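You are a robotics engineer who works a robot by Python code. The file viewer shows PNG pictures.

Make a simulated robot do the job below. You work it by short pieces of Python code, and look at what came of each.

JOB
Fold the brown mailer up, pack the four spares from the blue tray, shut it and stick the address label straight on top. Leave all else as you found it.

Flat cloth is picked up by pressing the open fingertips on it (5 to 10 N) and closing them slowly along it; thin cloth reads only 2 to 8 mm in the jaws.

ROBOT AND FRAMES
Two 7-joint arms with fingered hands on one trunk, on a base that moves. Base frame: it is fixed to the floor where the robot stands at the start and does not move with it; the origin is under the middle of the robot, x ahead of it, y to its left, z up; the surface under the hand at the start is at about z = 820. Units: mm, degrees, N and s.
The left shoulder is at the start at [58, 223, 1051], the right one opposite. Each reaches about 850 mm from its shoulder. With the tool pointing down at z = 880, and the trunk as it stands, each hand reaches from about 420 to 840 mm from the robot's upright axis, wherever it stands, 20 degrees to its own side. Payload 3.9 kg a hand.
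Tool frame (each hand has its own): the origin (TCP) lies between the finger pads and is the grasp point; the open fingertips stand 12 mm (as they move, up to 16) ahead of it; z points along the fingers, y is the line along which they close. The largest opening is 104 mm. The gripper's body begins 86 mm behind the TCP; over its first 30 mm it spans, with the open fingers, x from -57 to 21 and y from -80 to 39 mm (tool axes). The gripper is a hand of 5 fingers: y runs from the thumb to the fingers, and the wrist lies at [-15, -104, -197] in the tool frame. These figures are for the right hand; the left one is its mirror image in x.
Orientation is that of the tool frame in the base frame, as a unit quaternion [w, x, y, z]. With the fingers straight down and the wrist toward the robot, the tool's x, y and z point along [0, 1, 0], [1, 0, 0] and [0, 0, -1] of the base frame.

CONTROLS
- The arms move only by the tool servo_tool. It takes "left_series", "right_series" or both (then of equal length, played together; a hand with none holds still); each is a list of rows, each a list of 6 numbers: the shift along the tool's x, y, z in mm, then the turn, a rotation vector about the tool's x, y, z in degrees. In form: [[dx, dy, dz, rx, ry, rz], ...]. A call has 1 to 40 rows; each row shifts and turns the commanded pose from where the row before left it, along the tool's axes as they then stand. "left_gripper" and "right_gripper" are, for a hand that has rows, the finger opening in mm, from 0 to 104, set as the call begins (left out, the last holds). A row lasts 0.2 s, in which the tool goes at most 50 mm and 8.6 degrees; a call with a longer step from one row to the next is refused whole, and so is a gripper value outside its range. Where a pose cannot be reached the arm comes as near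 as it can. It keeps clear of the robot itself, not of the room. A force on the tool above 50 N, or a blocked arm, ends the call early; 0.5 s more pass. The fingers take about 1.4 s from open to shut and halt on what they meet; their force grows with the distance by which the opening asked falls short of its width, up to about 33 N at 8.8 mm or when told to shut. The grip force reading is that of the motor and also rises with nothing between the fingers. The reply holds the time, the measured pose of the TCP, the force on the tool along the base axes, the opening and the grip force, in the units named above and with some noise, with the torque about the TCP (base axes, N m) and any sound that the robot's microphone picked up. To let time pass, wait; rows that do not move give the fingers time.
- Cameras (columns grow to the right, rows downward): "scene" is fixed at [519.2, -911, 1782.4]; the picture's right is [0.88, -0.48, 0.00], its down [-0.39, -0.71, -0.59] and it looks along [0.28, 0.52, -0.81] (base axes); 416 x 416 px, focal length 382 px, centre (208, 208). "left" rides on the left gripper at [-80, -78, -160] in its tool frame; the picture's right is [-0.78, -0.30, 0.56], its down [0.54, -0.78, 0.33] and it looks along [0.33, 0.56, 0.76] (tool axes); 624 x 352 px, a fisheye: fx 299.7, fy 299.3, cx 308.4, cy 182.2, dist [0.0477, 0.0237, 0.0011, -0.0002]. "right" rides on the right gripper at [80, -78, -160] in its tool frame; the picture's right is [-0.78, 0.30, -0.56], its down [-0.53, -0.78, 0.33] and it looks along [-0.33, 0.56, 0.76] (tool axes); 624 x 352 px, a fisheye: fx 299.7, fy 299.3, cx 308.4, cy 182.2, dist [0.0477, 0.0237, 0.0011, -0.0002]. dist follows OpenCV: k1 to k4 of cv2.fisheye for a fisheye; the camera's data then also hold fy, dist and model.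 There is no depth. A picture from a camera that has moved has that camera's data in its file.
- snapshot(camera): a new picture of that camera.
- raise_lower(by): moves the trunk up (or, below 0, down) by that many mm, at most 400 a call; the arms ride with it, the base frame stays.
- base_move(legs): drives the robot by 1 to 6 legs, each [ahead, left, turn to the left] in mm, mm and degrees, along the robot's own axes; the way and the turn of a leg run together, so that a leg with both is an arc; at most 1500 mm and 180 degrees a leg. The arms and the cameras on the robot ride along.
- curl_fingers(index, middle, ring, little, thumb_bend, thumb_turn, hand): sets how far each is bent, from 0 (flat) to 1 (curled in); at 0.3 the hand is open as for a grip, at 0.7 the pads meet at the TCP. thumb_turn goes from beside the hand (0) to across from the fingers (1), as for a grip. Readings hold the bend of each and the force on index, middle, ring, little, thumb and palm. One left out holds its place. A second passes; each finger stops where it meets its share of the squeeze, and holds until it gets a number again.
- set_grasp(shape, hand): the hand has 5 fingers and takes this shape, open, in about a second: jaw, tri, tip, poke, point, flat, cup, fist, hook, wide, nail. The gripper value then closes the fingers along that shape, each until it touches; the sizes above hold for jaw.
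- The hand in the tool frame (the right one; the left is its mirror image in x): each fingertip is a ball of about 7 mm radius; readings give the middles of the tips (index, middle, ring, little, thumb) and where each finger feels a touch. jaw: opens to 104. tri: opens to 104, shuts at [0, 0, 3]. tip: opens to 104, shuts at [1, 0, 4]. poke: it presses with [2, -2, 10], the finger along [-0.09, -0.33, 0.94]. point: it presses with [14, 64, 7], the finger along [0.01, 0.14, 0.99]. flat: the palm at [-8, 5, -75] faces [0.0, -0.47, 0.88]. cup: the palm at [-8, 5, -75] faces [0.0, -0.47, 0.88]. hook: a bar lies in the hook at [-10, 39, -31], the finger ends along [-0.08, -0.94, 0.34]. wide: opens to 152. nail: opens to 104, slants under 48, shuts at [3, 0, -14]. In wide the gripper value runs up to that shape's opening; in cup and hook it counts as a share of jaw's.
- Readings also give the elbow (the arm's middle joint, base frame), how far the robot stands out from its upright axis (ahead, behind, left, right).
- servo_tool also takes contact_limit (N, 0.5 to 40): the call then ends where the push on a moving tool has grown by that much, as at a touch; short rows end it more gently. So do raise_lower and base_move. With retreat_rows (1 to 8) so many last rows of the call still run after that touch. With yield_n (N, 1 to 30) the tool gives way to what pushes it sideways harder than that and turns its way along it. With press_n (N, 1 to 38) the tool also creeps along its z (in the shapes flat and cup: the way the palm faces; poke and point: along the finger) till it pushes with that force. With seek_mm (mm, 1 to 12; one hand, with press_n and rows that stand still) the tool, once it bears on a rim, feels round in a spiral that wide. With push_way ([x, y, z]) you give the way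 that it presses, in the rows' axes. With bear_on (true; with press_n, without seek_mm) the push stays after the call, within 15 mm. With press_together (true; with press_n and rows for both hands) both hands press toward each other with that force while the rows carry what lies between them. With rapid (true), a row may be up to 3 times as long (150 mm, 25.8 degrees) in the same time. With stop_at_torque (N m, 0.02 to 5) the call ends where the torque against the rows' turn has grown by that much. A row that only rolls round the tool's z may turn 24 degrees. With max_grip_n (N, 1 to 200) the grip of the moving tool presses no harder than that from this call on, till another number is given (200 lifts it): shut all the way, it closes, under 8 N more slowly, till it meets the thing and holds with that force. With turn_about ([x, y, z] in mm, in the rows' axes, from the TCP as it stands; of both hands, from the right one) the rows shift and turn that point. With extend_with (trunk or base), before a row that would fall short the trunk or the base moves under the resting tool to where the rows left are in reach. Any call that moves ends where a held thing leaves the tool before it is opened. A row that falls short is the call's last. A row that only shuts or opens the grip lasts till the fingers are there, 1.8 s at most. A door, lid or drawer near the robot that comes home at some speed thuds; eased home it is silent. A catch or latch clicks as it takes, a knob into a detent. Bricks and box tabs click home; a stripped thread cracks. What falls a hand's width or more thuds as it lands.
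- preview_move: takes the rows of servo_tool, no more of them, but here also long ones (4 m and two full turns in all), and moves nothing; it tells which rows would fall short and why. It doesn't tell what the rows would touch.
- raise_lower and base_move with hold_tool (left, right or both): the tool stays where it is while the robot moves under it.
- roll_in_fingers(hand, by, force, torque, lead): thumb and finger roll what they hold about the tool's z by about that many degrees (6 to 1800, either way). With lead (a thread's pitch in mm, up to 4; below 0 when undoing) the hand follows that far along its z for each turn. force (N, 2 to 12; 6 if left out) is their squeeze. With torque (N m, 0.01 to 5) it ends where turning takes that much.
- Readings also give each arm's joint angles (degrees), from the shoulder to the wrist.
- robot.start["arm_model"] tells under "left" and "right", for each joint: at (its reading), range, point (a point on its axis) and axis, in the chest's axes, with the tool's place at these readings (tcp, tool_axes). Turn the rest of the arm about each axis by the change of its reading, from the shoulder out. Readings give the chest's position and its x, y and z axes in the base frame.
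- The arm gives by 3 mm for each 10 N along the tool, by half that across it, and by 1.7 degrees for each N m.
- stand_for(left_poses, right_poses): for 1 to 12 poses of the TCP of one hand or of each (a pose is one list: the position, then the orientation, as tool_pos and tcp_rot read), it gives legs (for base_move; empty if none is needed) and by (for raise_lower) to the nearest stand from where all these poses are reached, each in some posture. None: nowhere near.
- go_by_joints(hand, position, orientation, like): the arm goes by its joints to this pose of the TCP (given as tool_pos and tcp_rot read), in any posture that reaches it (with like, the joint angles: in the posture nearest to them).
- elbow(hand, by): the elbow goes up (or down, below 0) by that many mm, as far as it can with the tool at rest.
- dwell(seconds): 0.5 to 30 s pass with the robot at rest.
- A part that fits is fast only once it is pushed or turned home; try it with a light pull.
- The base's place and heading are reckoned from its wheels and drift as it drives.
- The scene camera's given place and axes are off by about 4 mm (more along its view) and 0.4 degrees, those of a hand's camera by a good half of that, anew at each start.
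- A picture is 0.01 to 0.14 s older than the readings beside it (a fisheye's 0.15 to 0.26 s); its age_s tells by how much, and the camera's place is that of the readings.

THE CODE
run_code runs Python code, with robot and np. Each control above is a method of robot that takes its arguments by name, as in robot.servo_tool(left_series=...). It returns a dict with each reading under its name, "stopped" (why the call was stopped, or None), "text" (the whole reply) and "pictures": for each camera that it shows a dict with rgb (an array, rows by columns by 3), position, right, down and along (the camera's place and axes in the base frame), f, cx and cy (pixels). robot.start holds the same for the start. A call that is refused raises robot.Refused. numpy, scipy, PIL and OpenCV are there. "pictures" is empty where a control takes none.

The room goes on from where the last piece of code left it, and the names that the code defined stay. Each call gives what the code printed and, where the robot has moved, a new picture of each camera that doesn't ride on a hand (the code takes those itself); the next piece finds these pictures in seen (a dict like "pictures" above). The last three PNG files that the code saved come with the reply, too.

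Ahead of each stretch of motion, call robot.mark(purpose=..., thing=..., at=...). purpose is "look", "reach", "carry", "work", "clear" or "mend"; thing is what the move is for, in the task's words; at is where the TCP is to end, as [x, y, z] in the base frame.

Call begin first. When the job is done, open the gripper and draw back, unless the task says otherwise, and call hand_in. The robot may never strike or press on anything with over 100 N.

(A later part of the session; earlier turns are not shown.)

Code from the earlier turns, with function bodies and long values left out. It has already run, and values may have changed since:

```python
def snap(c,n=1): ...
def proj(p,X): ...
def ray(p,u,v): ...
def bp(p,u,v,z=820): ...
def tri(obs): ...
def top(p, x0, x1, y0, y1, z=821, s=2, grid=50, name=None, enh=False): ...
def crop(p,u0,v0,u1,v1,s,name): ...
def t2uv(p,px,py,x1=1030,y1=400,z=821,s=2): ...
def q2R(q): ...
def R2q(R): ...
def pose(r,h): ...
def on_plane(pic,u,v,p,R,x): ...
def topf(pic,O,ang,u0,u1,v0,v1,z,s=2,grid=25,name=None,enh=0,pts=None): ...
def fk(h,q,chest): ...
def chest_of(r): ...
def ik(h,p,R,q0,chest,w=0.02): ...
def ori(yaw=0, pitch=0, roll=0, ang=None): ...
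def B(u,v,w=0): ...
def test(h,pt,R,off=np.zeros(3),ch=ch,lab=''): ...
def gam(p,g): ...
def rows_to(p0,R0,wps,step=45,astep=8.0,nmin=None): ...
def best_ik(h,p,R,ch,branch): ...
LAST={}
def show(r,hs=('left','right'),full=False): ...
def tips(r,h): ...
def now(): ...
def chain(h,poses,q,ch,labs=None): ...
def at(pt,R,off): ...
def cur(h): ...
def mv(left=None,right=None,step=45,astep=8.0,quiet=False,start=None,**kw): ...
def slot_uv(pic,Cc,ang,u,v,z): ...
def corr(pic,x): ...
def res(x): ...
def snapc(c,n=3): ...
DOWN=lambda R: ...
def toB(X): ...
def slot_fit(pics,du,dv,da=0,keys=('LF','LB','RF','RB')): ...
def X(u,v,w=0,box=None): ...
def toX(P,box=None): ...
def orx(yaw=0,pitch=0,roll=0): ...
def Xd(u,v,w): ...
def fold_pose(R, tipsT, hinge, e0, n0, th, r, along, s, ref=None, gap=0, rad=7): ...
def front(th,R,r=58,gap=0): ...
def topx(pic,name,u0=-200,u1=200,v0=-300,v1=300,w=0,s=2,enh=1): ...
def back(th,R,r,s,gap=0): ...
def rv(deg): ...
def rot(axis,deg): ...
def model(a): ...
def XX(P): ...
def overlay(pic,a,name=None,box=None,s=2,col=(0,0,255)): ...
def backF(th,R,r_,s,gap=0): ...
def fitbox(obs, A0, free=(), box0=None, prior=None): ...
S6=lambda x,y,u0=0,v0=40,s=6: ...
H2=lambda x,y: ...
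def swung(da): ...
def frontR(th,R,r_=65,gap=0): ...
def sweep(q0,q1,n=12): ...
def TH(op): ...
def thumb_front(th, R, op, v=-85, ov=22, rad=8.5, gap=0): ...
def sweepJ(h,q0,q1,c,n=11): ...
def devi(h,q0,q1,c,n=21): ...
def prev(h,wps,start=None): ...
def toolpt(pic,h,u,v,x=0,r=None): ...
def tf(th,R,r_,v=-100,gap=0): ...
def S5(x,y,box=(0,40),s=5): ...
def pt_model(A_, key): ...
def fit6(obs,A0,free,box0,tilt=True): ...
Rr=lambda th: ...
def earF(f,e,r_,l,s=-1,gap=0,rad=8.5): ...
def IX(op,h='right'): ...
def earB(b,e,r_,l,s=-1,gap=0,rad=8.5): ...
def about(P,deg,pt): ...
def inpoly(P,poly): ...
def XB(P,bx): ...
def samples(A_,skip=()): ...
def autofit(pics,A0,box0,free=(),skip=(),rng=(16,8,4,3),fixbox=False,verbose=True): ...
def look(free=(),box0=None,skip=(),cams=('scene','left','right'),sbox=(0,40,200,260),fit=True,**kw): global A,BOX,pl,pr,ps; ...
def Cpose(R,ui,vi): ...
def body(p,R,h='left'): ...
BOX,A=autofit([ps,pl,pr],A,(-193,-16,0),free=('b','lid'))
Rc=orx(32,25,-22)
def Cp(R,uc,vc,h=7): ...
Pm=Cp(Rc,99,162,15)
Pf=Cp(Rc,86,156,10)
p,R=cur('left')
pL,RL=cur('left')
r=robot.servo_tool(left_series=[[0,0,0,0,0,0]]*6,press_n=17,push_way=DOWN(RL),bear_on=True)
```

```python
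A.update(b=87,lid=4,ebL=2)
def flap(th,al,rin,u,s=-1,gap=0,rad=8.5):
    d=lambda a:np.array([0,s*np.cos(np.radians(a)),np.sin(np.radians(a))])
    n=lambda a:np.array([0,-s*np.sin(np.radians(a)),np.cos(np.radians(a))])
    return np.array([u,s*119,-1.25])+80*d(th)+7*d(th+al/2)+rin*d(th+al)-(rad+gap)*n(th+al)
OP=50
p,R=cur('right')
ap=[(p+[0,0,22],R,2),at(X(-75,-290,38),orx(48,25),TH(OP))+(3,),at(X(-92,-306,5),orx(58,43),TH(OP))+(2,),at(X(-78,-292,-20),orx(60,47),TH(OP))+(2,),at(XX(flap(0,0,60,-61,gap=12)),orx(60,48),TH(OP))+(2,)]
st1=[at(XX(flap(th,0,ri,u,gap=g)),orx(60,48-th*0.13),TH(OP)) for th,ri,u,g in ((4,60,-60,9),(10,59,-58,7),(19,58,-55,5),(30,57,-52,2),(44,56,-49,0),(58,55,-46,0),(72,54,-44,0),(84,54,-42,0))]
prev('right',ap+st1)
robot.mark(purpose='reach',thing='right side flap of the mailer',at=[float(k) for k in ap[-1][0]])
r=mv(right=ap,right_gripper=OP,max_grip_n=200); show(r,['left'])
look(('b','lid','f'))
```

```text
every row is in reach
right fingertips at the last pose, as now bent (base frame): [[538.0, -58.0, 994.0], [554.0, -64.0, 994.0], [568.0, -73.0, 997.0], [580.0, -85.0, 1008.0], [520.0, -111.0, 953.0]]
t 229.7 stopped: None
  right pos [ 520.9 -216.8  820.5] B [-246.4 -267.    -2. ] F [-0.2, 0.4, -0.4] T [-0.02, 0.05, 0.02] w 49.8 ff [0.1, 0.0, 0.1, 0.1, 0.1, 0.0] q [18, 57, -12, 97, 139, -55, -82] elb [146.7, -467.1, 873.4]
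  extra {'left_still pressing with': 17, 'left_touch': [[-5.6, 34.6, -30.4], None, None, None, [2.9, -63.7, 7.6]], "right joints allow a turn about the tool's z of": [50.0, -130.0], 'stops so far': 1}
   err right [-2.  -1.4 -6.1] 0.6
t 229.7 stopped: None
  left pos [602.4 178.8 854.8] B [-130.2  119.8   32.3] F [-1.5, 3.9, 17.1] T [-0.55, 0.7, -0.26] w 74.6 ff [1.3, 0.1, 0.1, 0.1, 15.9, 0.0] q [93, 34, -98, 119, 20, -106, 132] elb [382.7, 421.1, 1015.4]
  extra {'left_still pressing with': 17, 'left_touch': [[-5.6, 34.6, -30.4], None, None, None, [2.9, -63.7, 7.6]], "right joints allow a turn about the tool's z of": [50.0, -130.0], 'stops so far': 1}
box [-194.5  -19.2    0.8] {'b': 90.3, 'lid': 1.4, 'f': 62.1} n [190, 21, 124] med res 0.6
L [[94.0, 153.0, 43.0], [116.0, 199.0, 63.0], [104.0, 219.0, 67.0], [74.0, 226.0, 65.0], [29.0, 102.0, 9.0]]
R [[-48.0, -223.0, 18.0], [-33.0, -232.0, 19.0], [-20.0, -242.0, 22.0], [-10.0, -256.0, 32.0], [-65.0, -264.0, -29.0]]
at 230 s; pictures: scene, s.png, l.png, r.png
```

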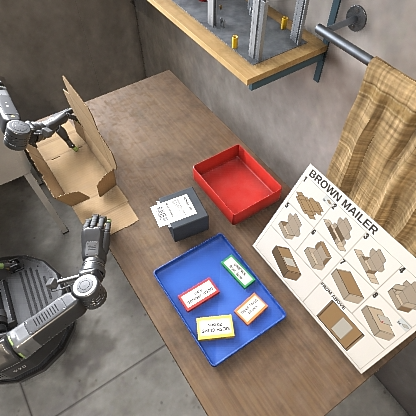

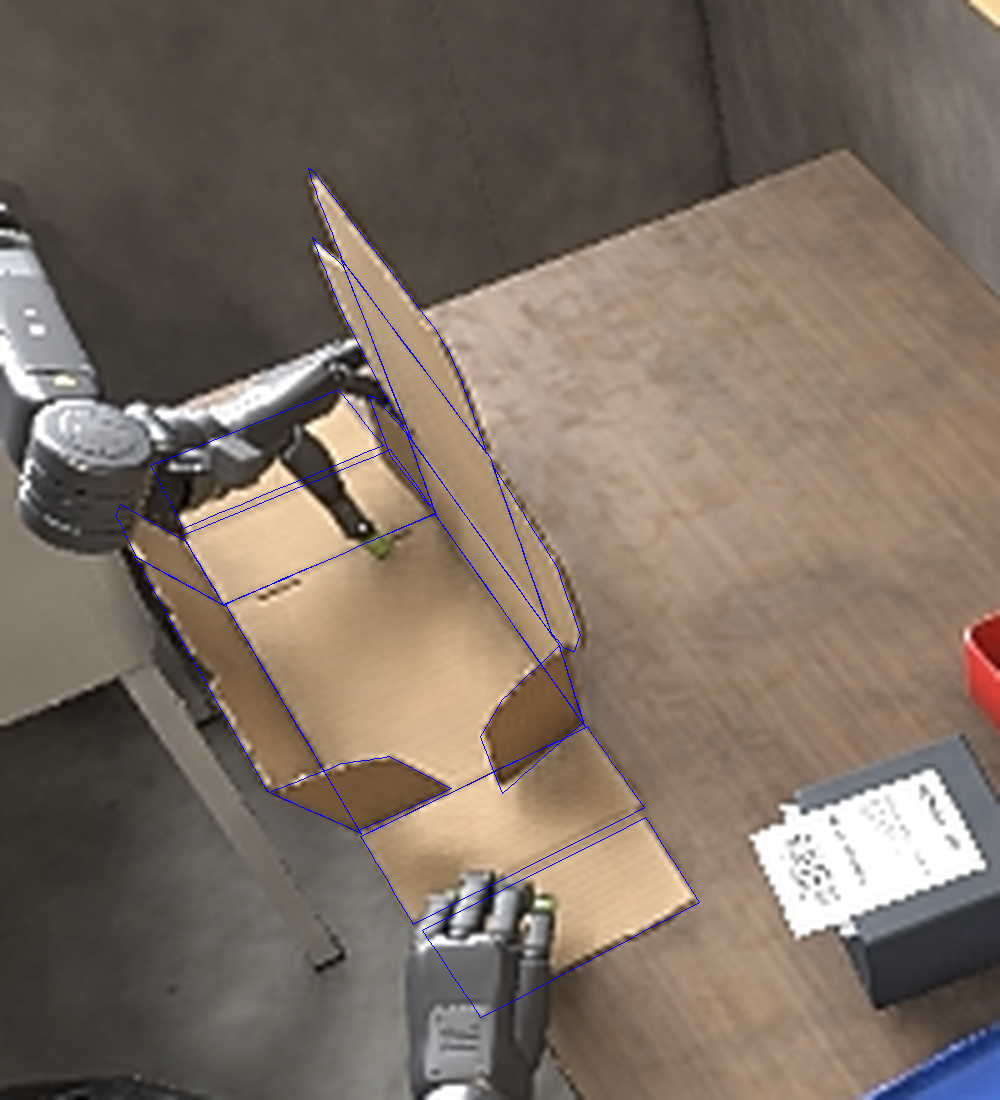

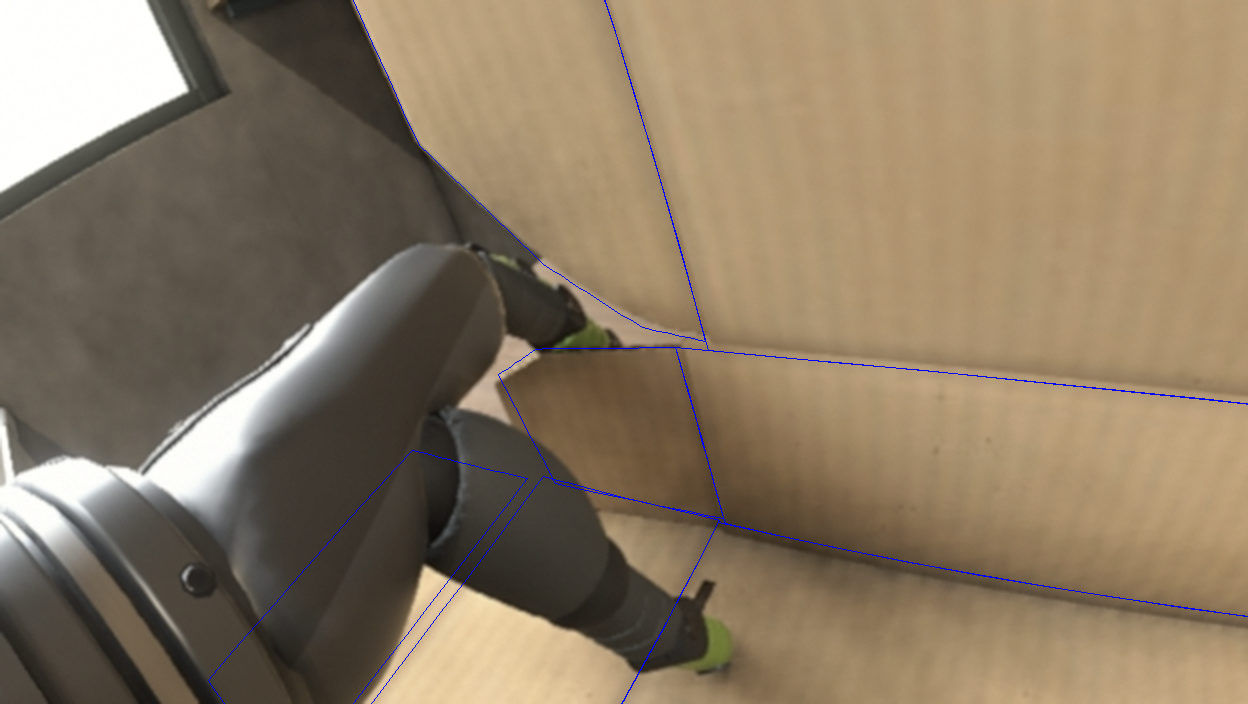

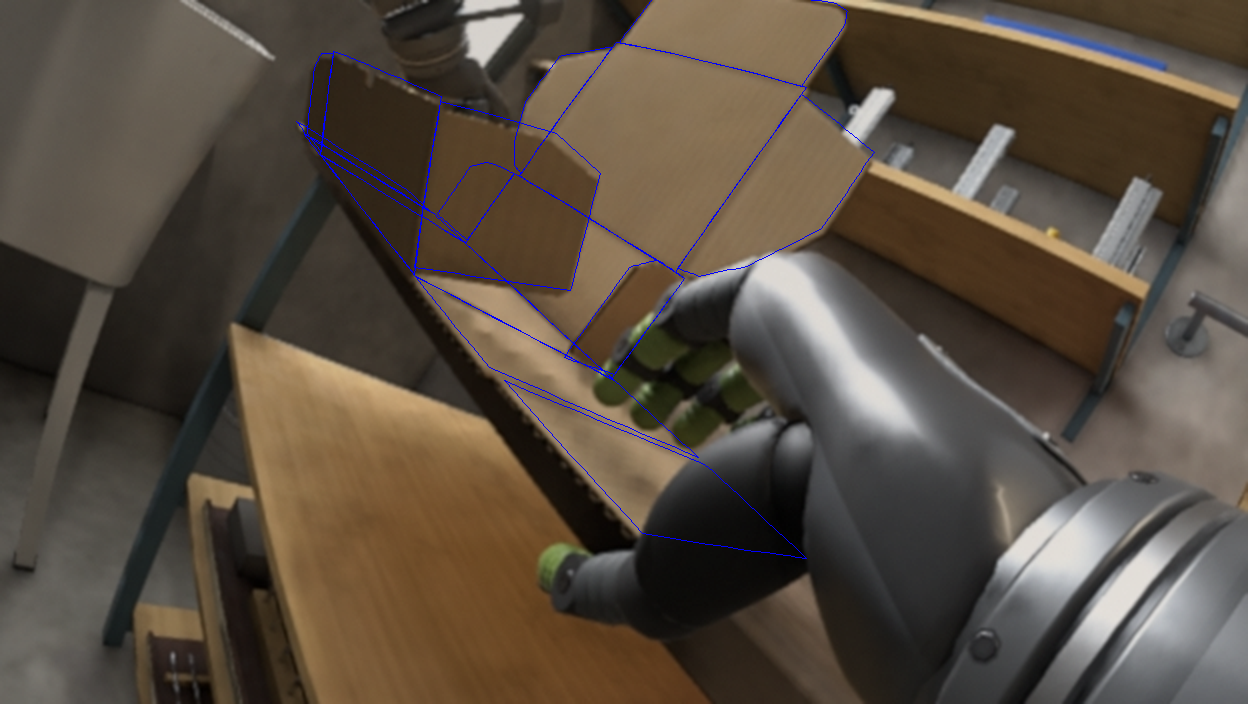

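```python
BOX=(-195.6,-17.6,0.6); A.update(b=88,lid=3,f=63)
st1=[at(XX(flap(th,0,ri,u,gap=g)),orx(60,48-th*0.13),TH(OP)) for th,ri,u,g in ((2,60,-60,9),(9,59,-58,7),(19,58,-55,5),(30,57,-52,2),(44,56,-49,0),(58,55,-46,0),(72,54,-44,0),(84,54,-42,0))]
robot.mark(purpose='work',thing='right side flap of the mailer',at=[float(k) for k in st1[-1][0]])
r=mv(right=[w_+(2,) for w_ in st1[:5]]); show(r,['left']); print(r.get('right_touch'))
A.update(oR=44)
look(('b','lid','f','oR','ebR','efR'),fixbox=True)
```

```text
t 232.1 stopped: None
  right pos [ 532.2 -173.4  940.1] B [-231.3 -224.8  117.6] F [-0.4, -1.4, -1.0] T [0.04, 0.03, 0.01] w 50.5 ff [0.0, 0.1, 0.0, 0.0, 1.0, 0.0] q [39, 64, -21, 108, 129, -47, -54] elb [191.7, -484.6, 930.4]
  extra {'left_still pressing with': 17, 'left_touch': [[-4.9, 32.7, -28.9], None, None, None, [1.5, -64.3, 8.3]], 'right_touch': [None, None, None, None, [2.5, -27.6, 3.3]], "right joints allow a turn about the tool's z of": [30.0, -150.0], 'stops so far': 1}
   err right [-0.5  0.9  1.9] 0.3
t 232.1 stopped: None
  left pos [602.9 178.5 855.4] B [-129.7  119.5   32.9] F [0.0, 3.5, 17.4] T [-0.56, 0.71, -0.22] w 75.1 ff [1.6, 0.1, 0.1, 0.1, 16.4, 0.0] q [93, 34, -98, 119, 20, -106, 132] elb [381.1, 424.0, 1015.6]
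  extra {'left_still pressing with': 17, 'left_touch': [[-4.9, 32.7, -28.9], None, None, None, [1.5, -64.3, 8.3]], 'right_touch': [None, None, None, None, [2.5, -27.6, 3.3]], "right joints allow a turn about the tool's z of": [30.0, -150.0], 'stops so far': 1}
[None, None, None, None, [2.5, -27.6, 3.3]]
box [-195.6  -17.6    1.6] {'b': 83.7, 'lid': 4.7, 'f': 66.2, 'oR': 44.5, 'ebR': 75.6, 'efR': 59.5} n [168, 17, 151] med res 0.74
L [[97.0, 150.0, 44.0], [120.0, 196.0, 63.0], [108.0, 216.0, 67.0], [79.0, 223.0, 66.0], [32.0, 97.0, 10.0]]
R [[-33.0, -181.0, 136.0], [-18.0, -190.0, 136.0], [-5.0, -200.0, 139.0], [5.0, -213.0, 150.0], [-53.0, -226.0, 93.0]]
at 232 s; pictures: scene, s.png, l.png, r.png
```

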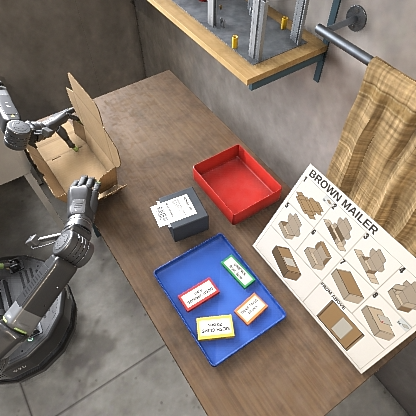

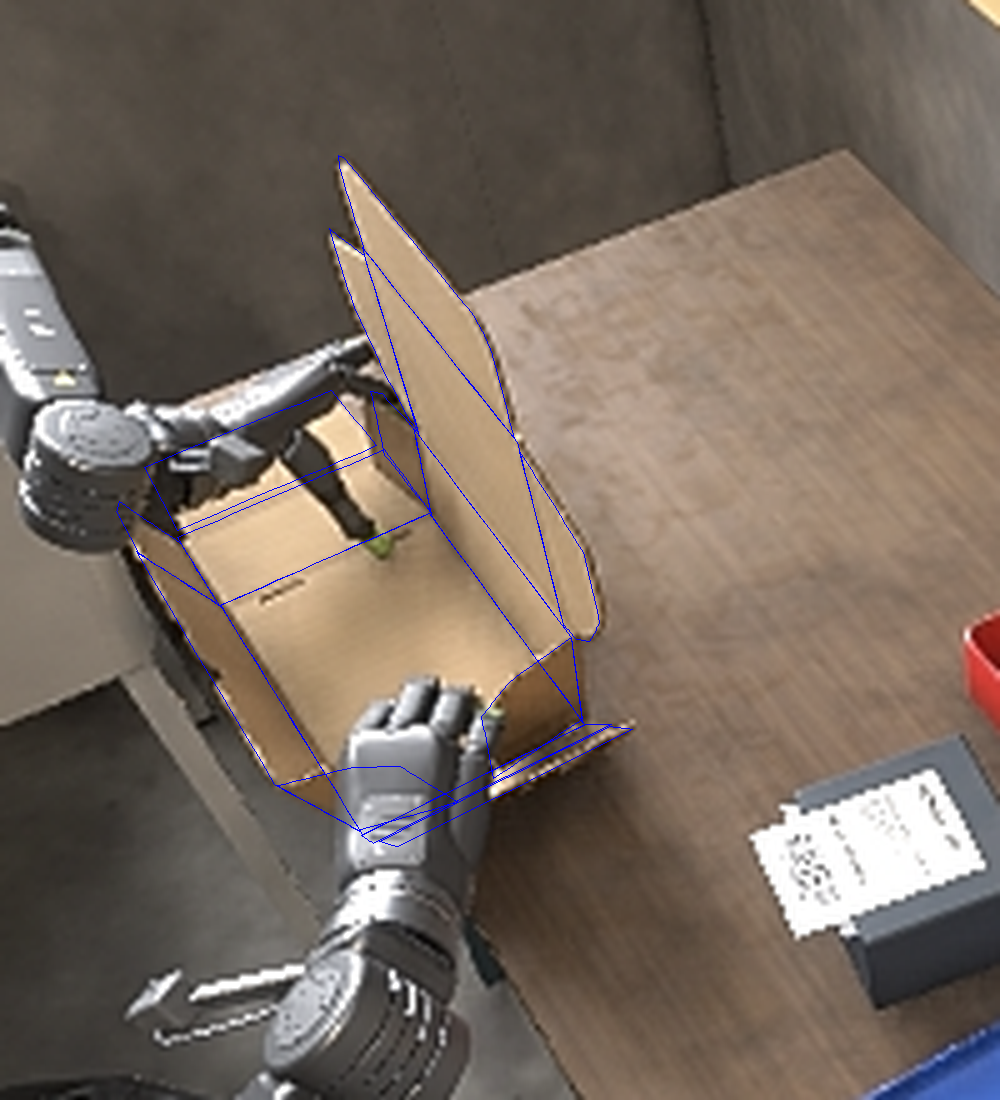

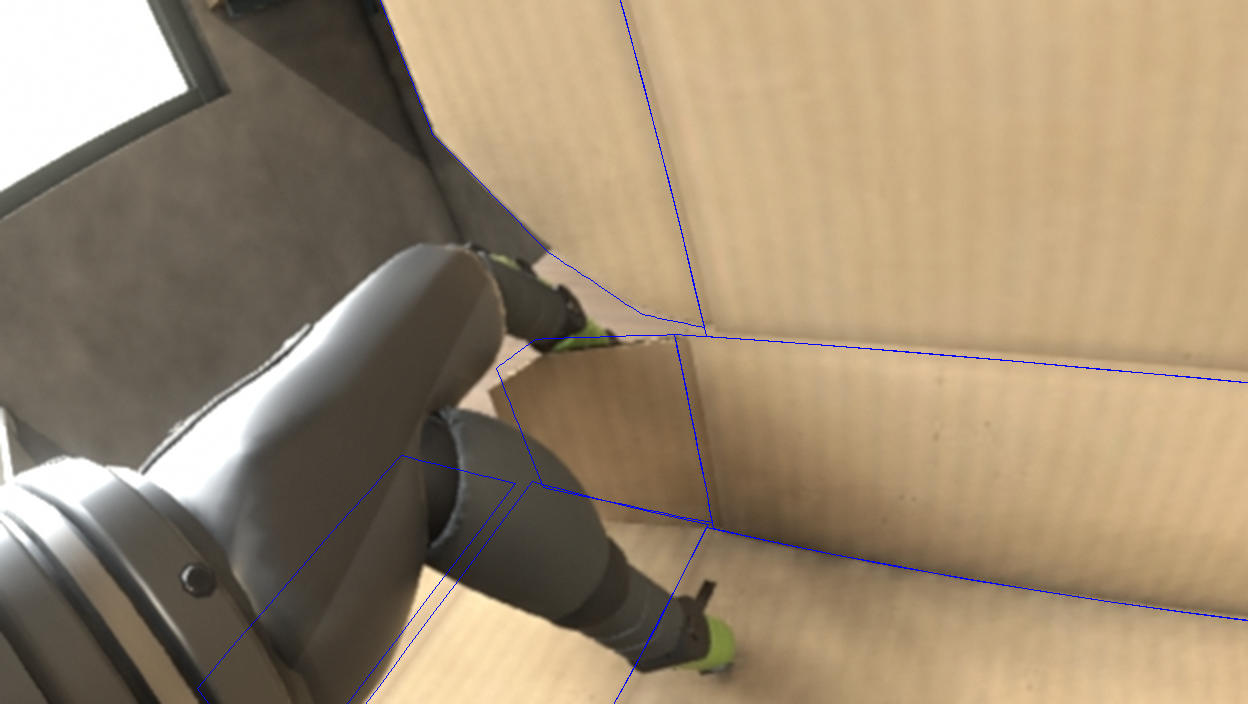

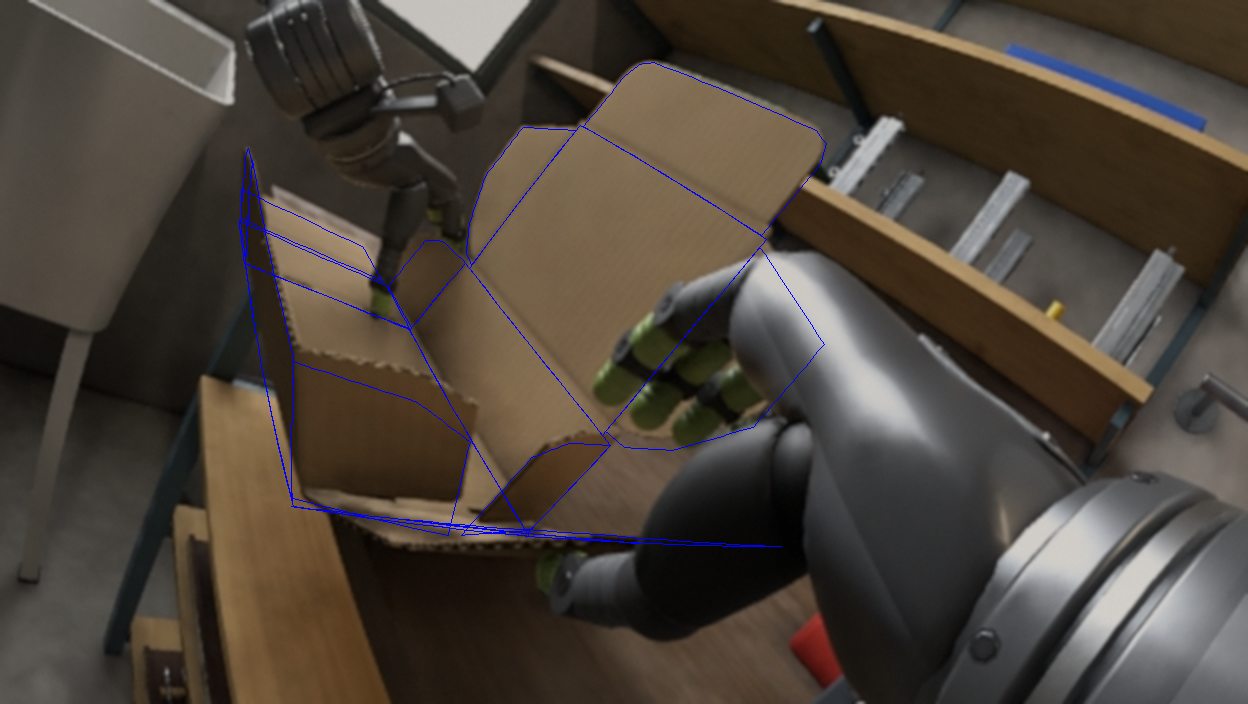

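```python
BOX=(-195.3,-17.6,1.0)
r=mv(right=[w_+(2,) for w_ in st1[5:]]); show(r,['left']); print(r.get('right_touch'))
A.update(oR=78,iR=12,efR=85,ebR=85,f=64,b=86)
look(('b','lid','f','oR','iR','ebR','efR'))
```

```text
t 233.7 stopped: None
  right pos [534.3 -87.9 980.7] B [-221.6 -139.8  158.2] F [-0.2, -1.1, -0.6] T [-0.02, 0.04, -0.01] w 50.1 ff [0.1, 0.0, 0.0, 0.1, 0.9, 0.0] q [62, 57, -38, 115, 107, -45, -25] elb [260.5, -462.0, 951.6]
  extra {'left_still pressing with': 17, 'left_touch': [[-4.7, 33.2, -30.0], None, None, None, [2.4, -63.4, 7.9]], 'right_touch': [None, None, None, None, [4.3, -28.1, 6.6]], "right joints allow a turn about the tool's z of": [160.0, -170.0], 'stops so far': 1}
   err right [ 2.3 -1.3 -1.4] 0.3
t 233.7 stopped: None
  left pos [603.2 178.4 855.1] B [-129.4  119.3   32.6] F [-1.7, 2.9, 16.4] T [-0.54, 0.68, -0.21] w 75.0 ff [1.4, 0.1, 0.0, 0.0, 15.4, 0.0] q [93, 34, -98, 119, 20, -106, 132] elb [378.8, 421.2, 1018.0]
  extra {'left_still pressing with': 17, 'left_touch': [[-4.7, 33.2, -30.0], None, None, None, [2.4, -63.4, 7.9]], 'right_touch': [None, None, None, None, [4.3, -28.1, 6.6]], "right joints allow a turn about the tool's z of": [160.0, -170.0], 'stops so far': 1}
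[None, None, None, None, [4.3, -28.1, 6.6]]
box [-191.1  -17.1    2.3] {'b': 84.9, 'lid': 5.0, 'f': 63.6, 'oR': 76.3, 'iR': 17.3, 'ebR': 85.0, 'efR': 83.9} n [148, 15, 143] med res 0.57
L [[95.0, 148.0, 44.0], [119.0, 194.0, 63.0], [107.0, 214.0, 67.0], [77.0, 221.0, 66.0], [29.0, 96.0, 10.0]]
R [[-26.0, -95.0, 174.0], [-11.0, -104.0, 175.0], [2.0, -114.0, 178.0], [12.0, -127.0, 189.0], [-48.0, -142.0, 136.0]]
at 234 s; pictures: scene, s.png, l.png, r.png
```

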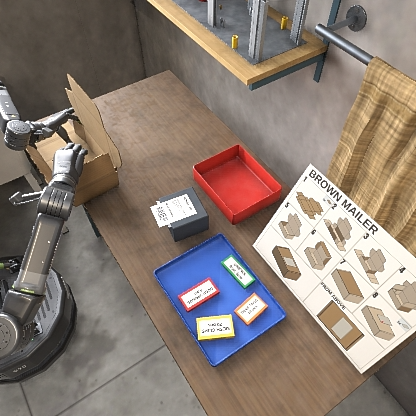

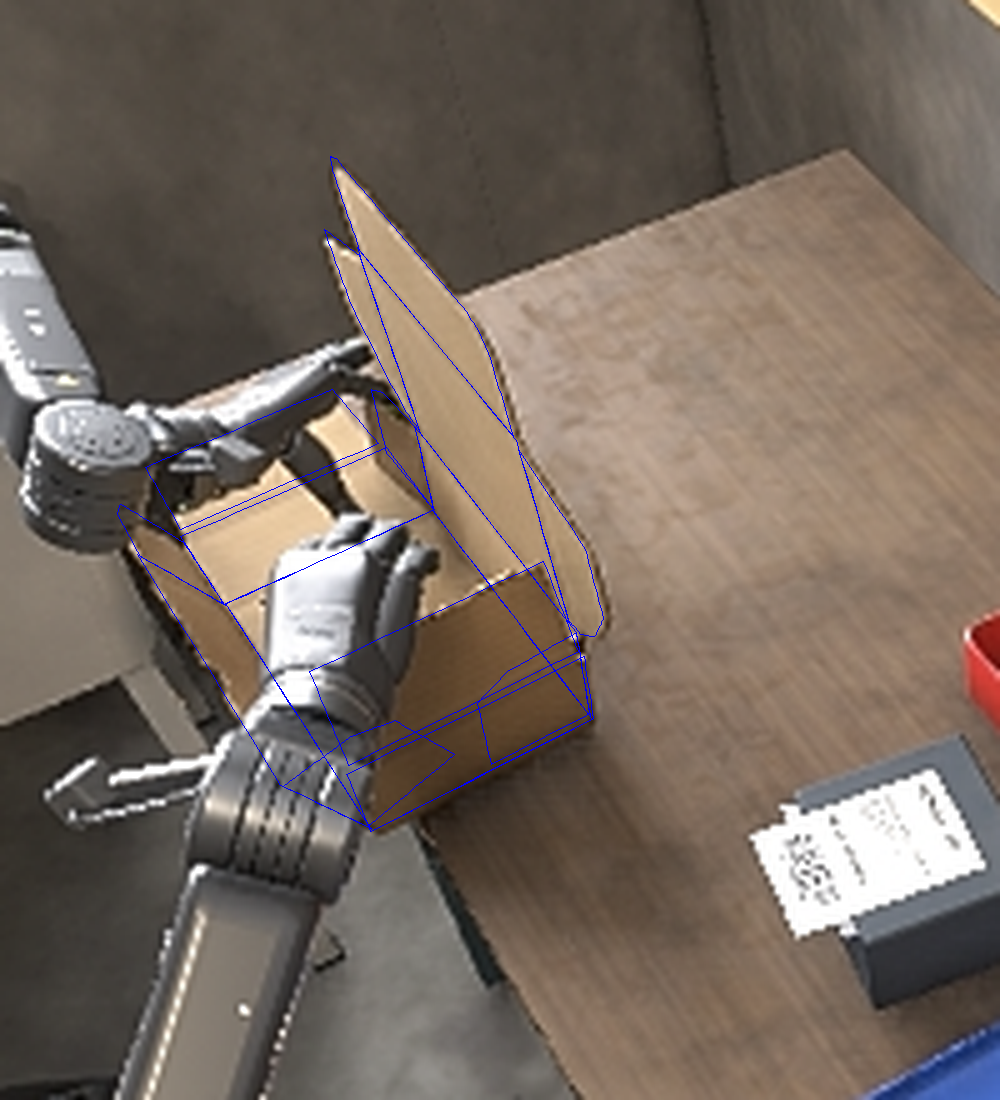

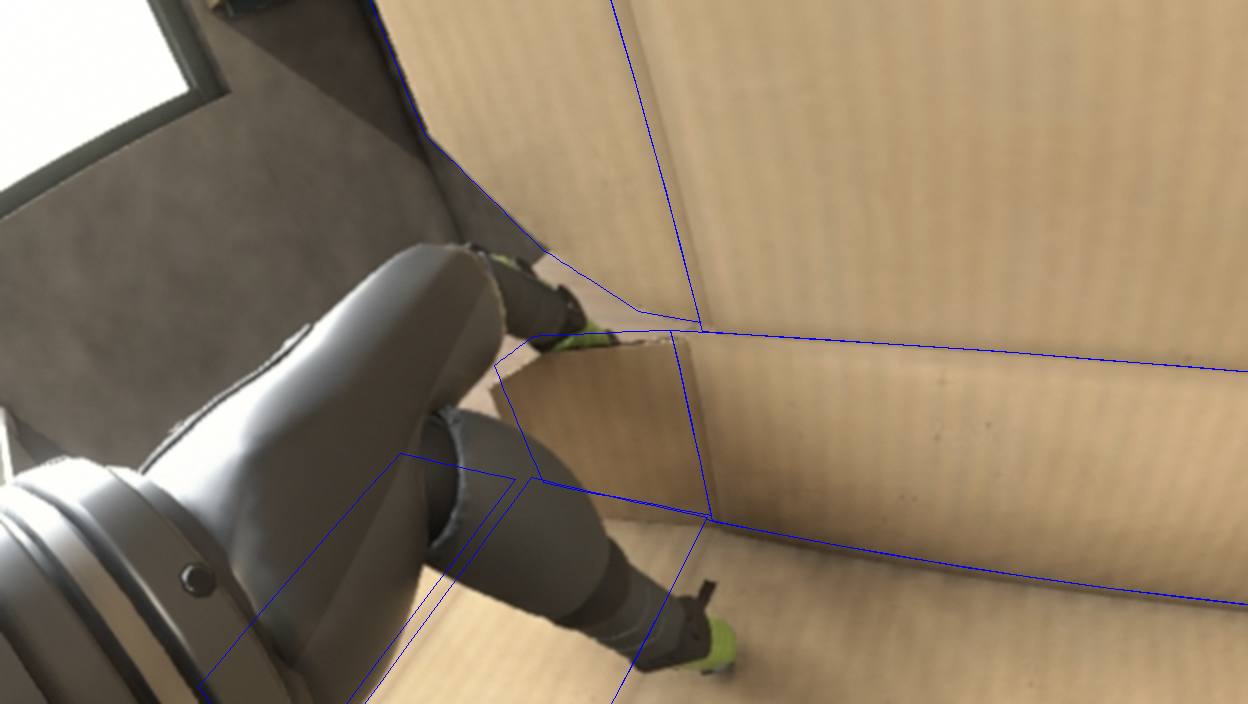

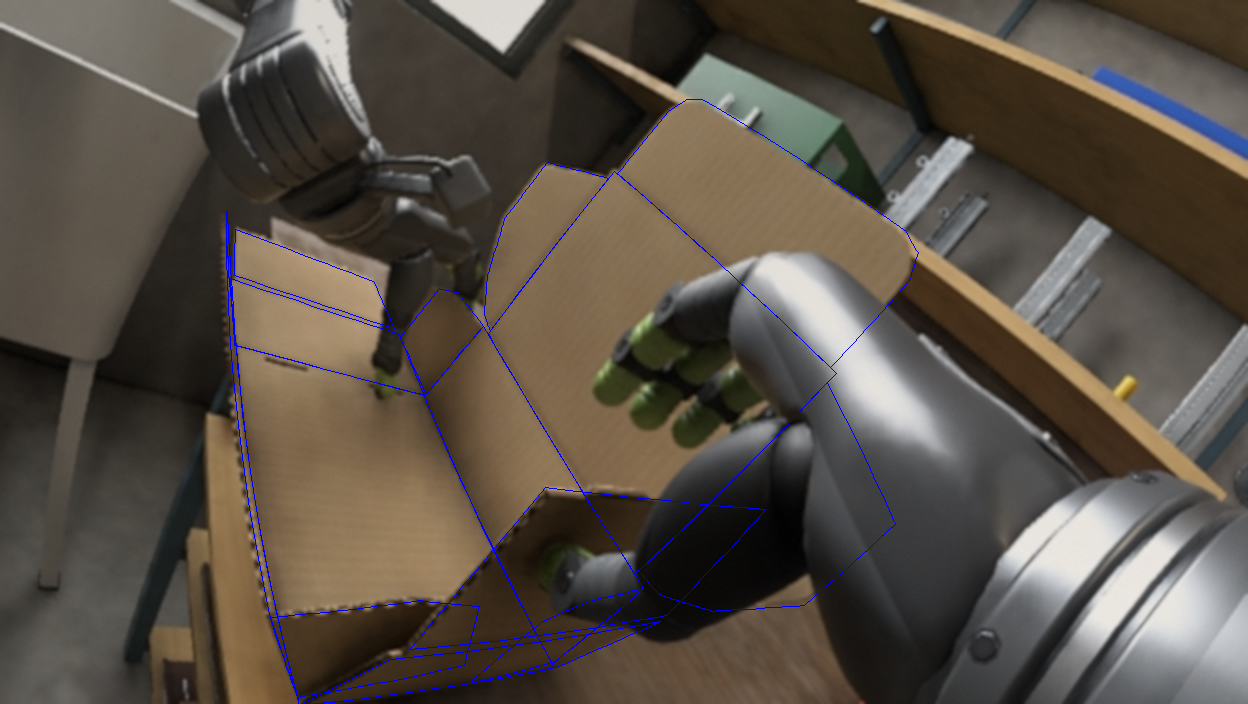

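```python
def yawL(deg,press,n=3):
    r=LAST['r']; p,R=cur('left'); ax=R.T@np.array([0,0,1.])
    rows=[[0.,0.,0.]+[float(k) for k in ax*deg/n]]*n+[[0.]*6]
    r=robot.servo_tool(left_series=rows,press_n=press,push_way=DOWN(R),bear_on=True,turn_about=[float(k) for k in r['left_fingertips'][4]]); show(r); return r
robot.mark(purpose='work',thing='back wall of the mailer (hold it upright)',at=[float(k) for k in cur('left')[0]])
r=yawL(7.5,20)
A.update(b=90,ebL=12)
look(('b','lid','f','oR','iR','ebL'))
```

```text
t 234.7 stopped: None
  left pos [596.1 181.8 854.7] B [-136.2  123.3   32.2] F [-2.8, 4.1, 19.3] T [-0.8, 0.72, -0.27] w 73.9 ff [1.0, 0.0, 0.0, 0.0, 18.5, 0.0] q [92, 31, -96, 117, 22, -114, 135] elb [388.9, 401.9, 1013.4]
  right pos [533.5 -88.1 980.5] B [-222.4 -140.   158. ] F [-0.2, -0.2, -0.3] T [-0.02, -0.02, 0.03] w 49.8 ff [0.0, 0.0, 0.1, 0.0, 0.6, 0.0] q [62, 57, -38, 115, 106, -46, -25] elb [260.6, -463.3, 948.9]
  extra {'left_still pressing with': 20, 'left_touch': [[-5.4, 34.2, -29.9], None, None, None, [2.3, -64.4, 8.1]], 'right_touch': [None, None, None, None, [4.2, -28.6, 6.4]], "left joints allow a turn about the tool's z of": [120.0, -30.0], 'stops so far': 1}
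box [-190.9  -21.7    2.6] {'b': 93.3, 'lid': 0.2, 'f': 63.2, 'oR': 78.5, 'iR': 16.2, 'ebL': 9.1} n [136, 22, 127] med res 0.49
L [[87.0, 160.0, 43.0], [105.0, 208.0, 62.0], [91.0, 227.0, 66.0], [61.0, 231.0, 65.0], [28.0, 100.0, 12.0]]
R [[-27.0, -90.0, 173.0], [-13.0, -99.0, 174.0], [0.0, -109.0, 177.0], [11.0, -122.0, 189.0], [-49.0, -137.0, 136.0]]
at 235 s; pictures: scene, s.png, l.png, r.png
```

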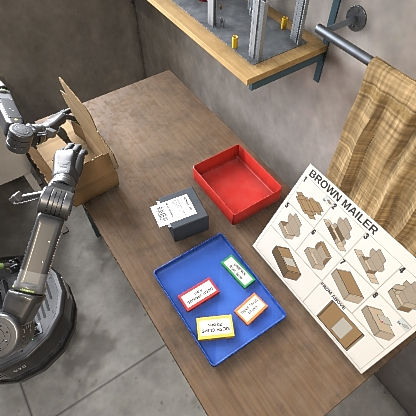

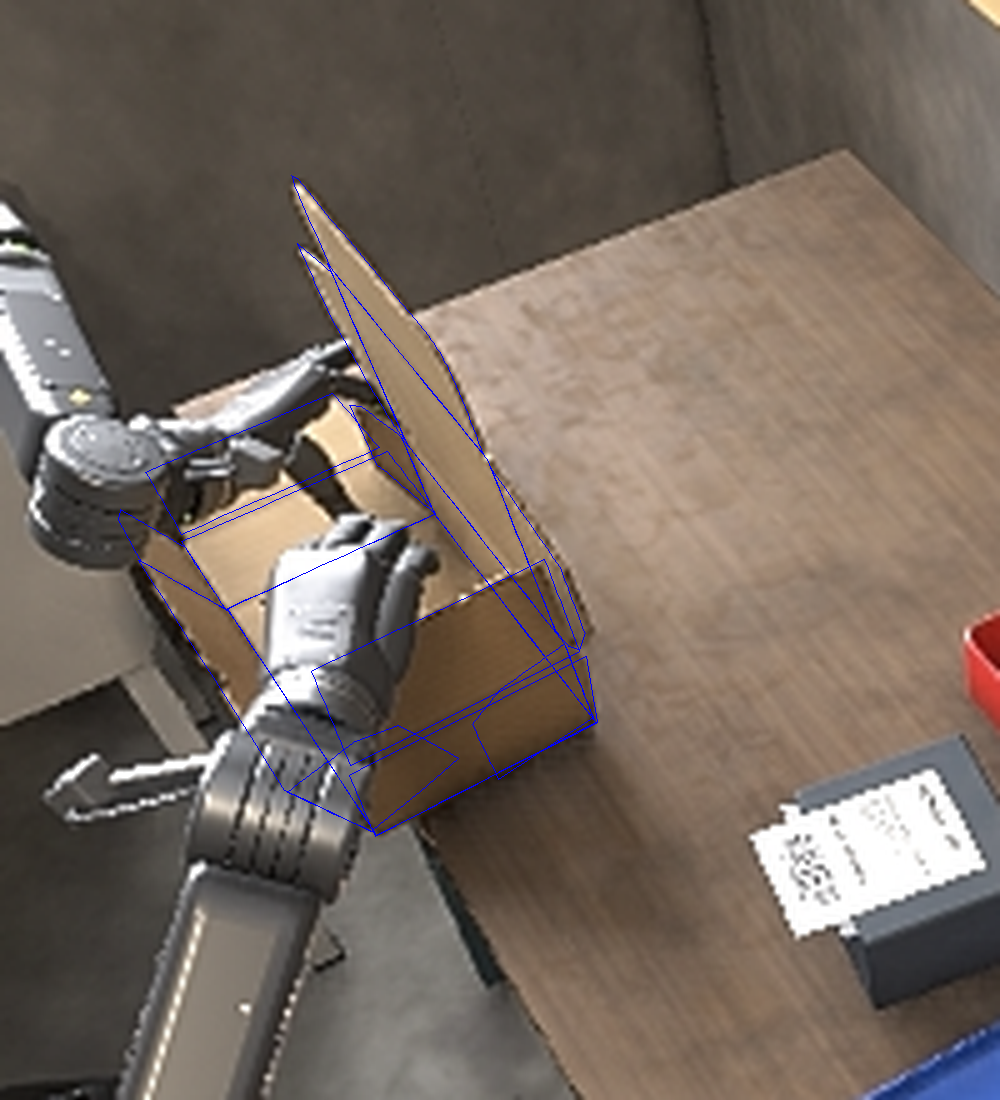

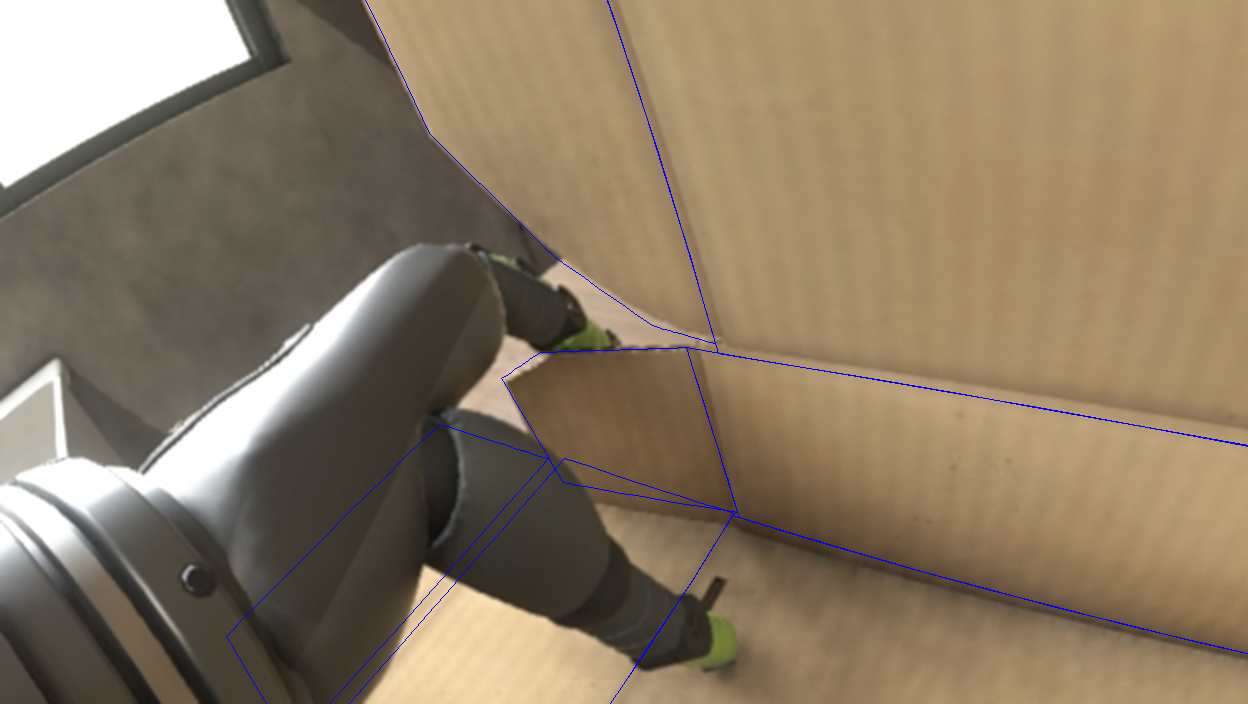

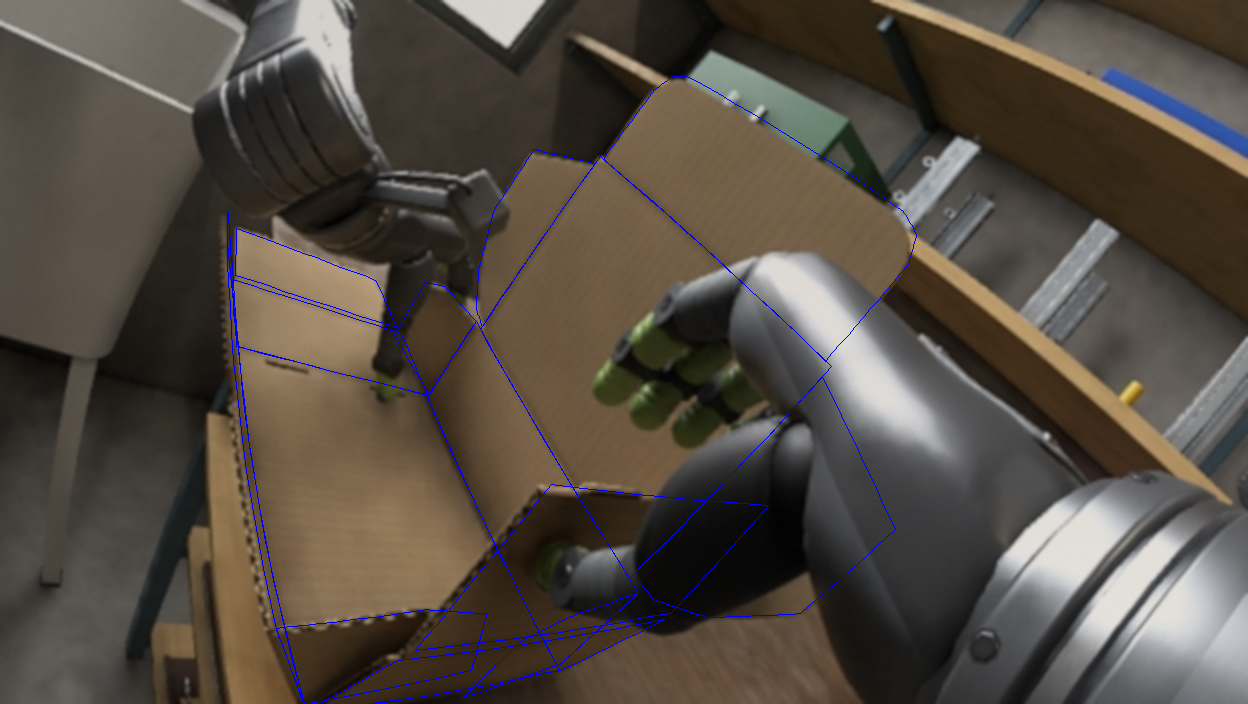

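```python
BOX=(-192.8,-19.5,2.0); A.update(b=90,lid=3)
OP=32
s2=[at(XX(flap(th,al,56,-44)),orx(60,36),TH(OP))+(2,) for th,al in ((86,20),(90,27),(91,38),(91,50),(91,60))]
robot.mark(purpose='work',thing='right side flap of the mailer',at=[float(k) for k in s2[-1][0]])
r=mv(right=s2+[s2[-1]],right_gripper=OP); show(r,['left']); print(r.get('right_touch'))
A.update(oR=91,iR=60,efR=92,ebR=91)
look(('b','lid','f','oR','iR','efR'))
```

```text
t 237.2 stopped: None
  right pos [524.4 -22.4 959.1] B [-225.7  -73.7  136.6] F [0.8, -1.1, 2.1] T [-0.03, -0.05, 0.03] w 30.8 ff [0.0, 0.0, 0.0, 0.0, 3.0, 0.0] q [66, 50, -46, 118, 92, -42, -14] elb [292.6, -436.1, 938.7]
  extra {'left_mean force': [-2.8, 3.15, 19.31], 'left_still pressing with': 20, 'left_touch': [[-5.8, 32.5, -29.7], None, None, None, [2.3, -64.4, 7.7]], 'right_mean force': [1.81, -1.37, 3.35], 'right_touch': [None, None, None, None, [1.6, -28.4, 12.0]], "right joints allow a turn about the tool's z of": [150.0, -180.0], 'stops so far': 1}
   err right [0.1 0.3 1.6] 0.3
t 237.2 stopped: None
  left pos [596.1 181.9 854.6] B [-136.2  123.4   32.1] F [-2.4, 3.9, 20.1] T [-0.79, 0.71, -0.26] w 74.0 ff [0.9, 0.0, 0.1, 0.0, 18.9, 0.0] q [92, 31, -96, 117, 22, -114, 135] elb [388.9, 401.9, 1013.4]
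  extra {'left_mean force': [-2.8, 3.15, 19.31], 'left_still pressing with': 20, 'left_touch': [[-5.8, 32.5, -29.7], None, None, None, [2.3, -64.4, 7.7]], 'right_mean force': [1.81, -1.37, 3.35], 'right_touch': [None, None, None, None, [1.6, -28.4, 12.0]], "right joints allow a turn about the tool's z of": [150.0, -180.0], 'stops so far': 1}
[None, None, None, None, [1.6, -28.4, 12.0]]
box [-189.9  -18.7    2.7] {'b': 91.0, 'lid': 3.4, 'f': 63.0, 'oR': 91.1, 'iR': 66.3, 'efR': 122.4} n [155, 17, 111] med res 0.48
L [[86.0, 157.0, 43.0], [104.0, 205.0, 62.0], [90.0, 224.0, 66.0], [60.0, 228.0, 65.0], [27.0, 97.0, 12.0]]
R [[-33.0, -32.0, 147.0], [-18.0, -42.0, 147.0], [-4.0, -51.0, 151.0], [5.0, -63.0, 161.0], [-46.0, -69.0, 120.0]]
at 237 s; pictures: scene, s.png, l.png, r.png
```

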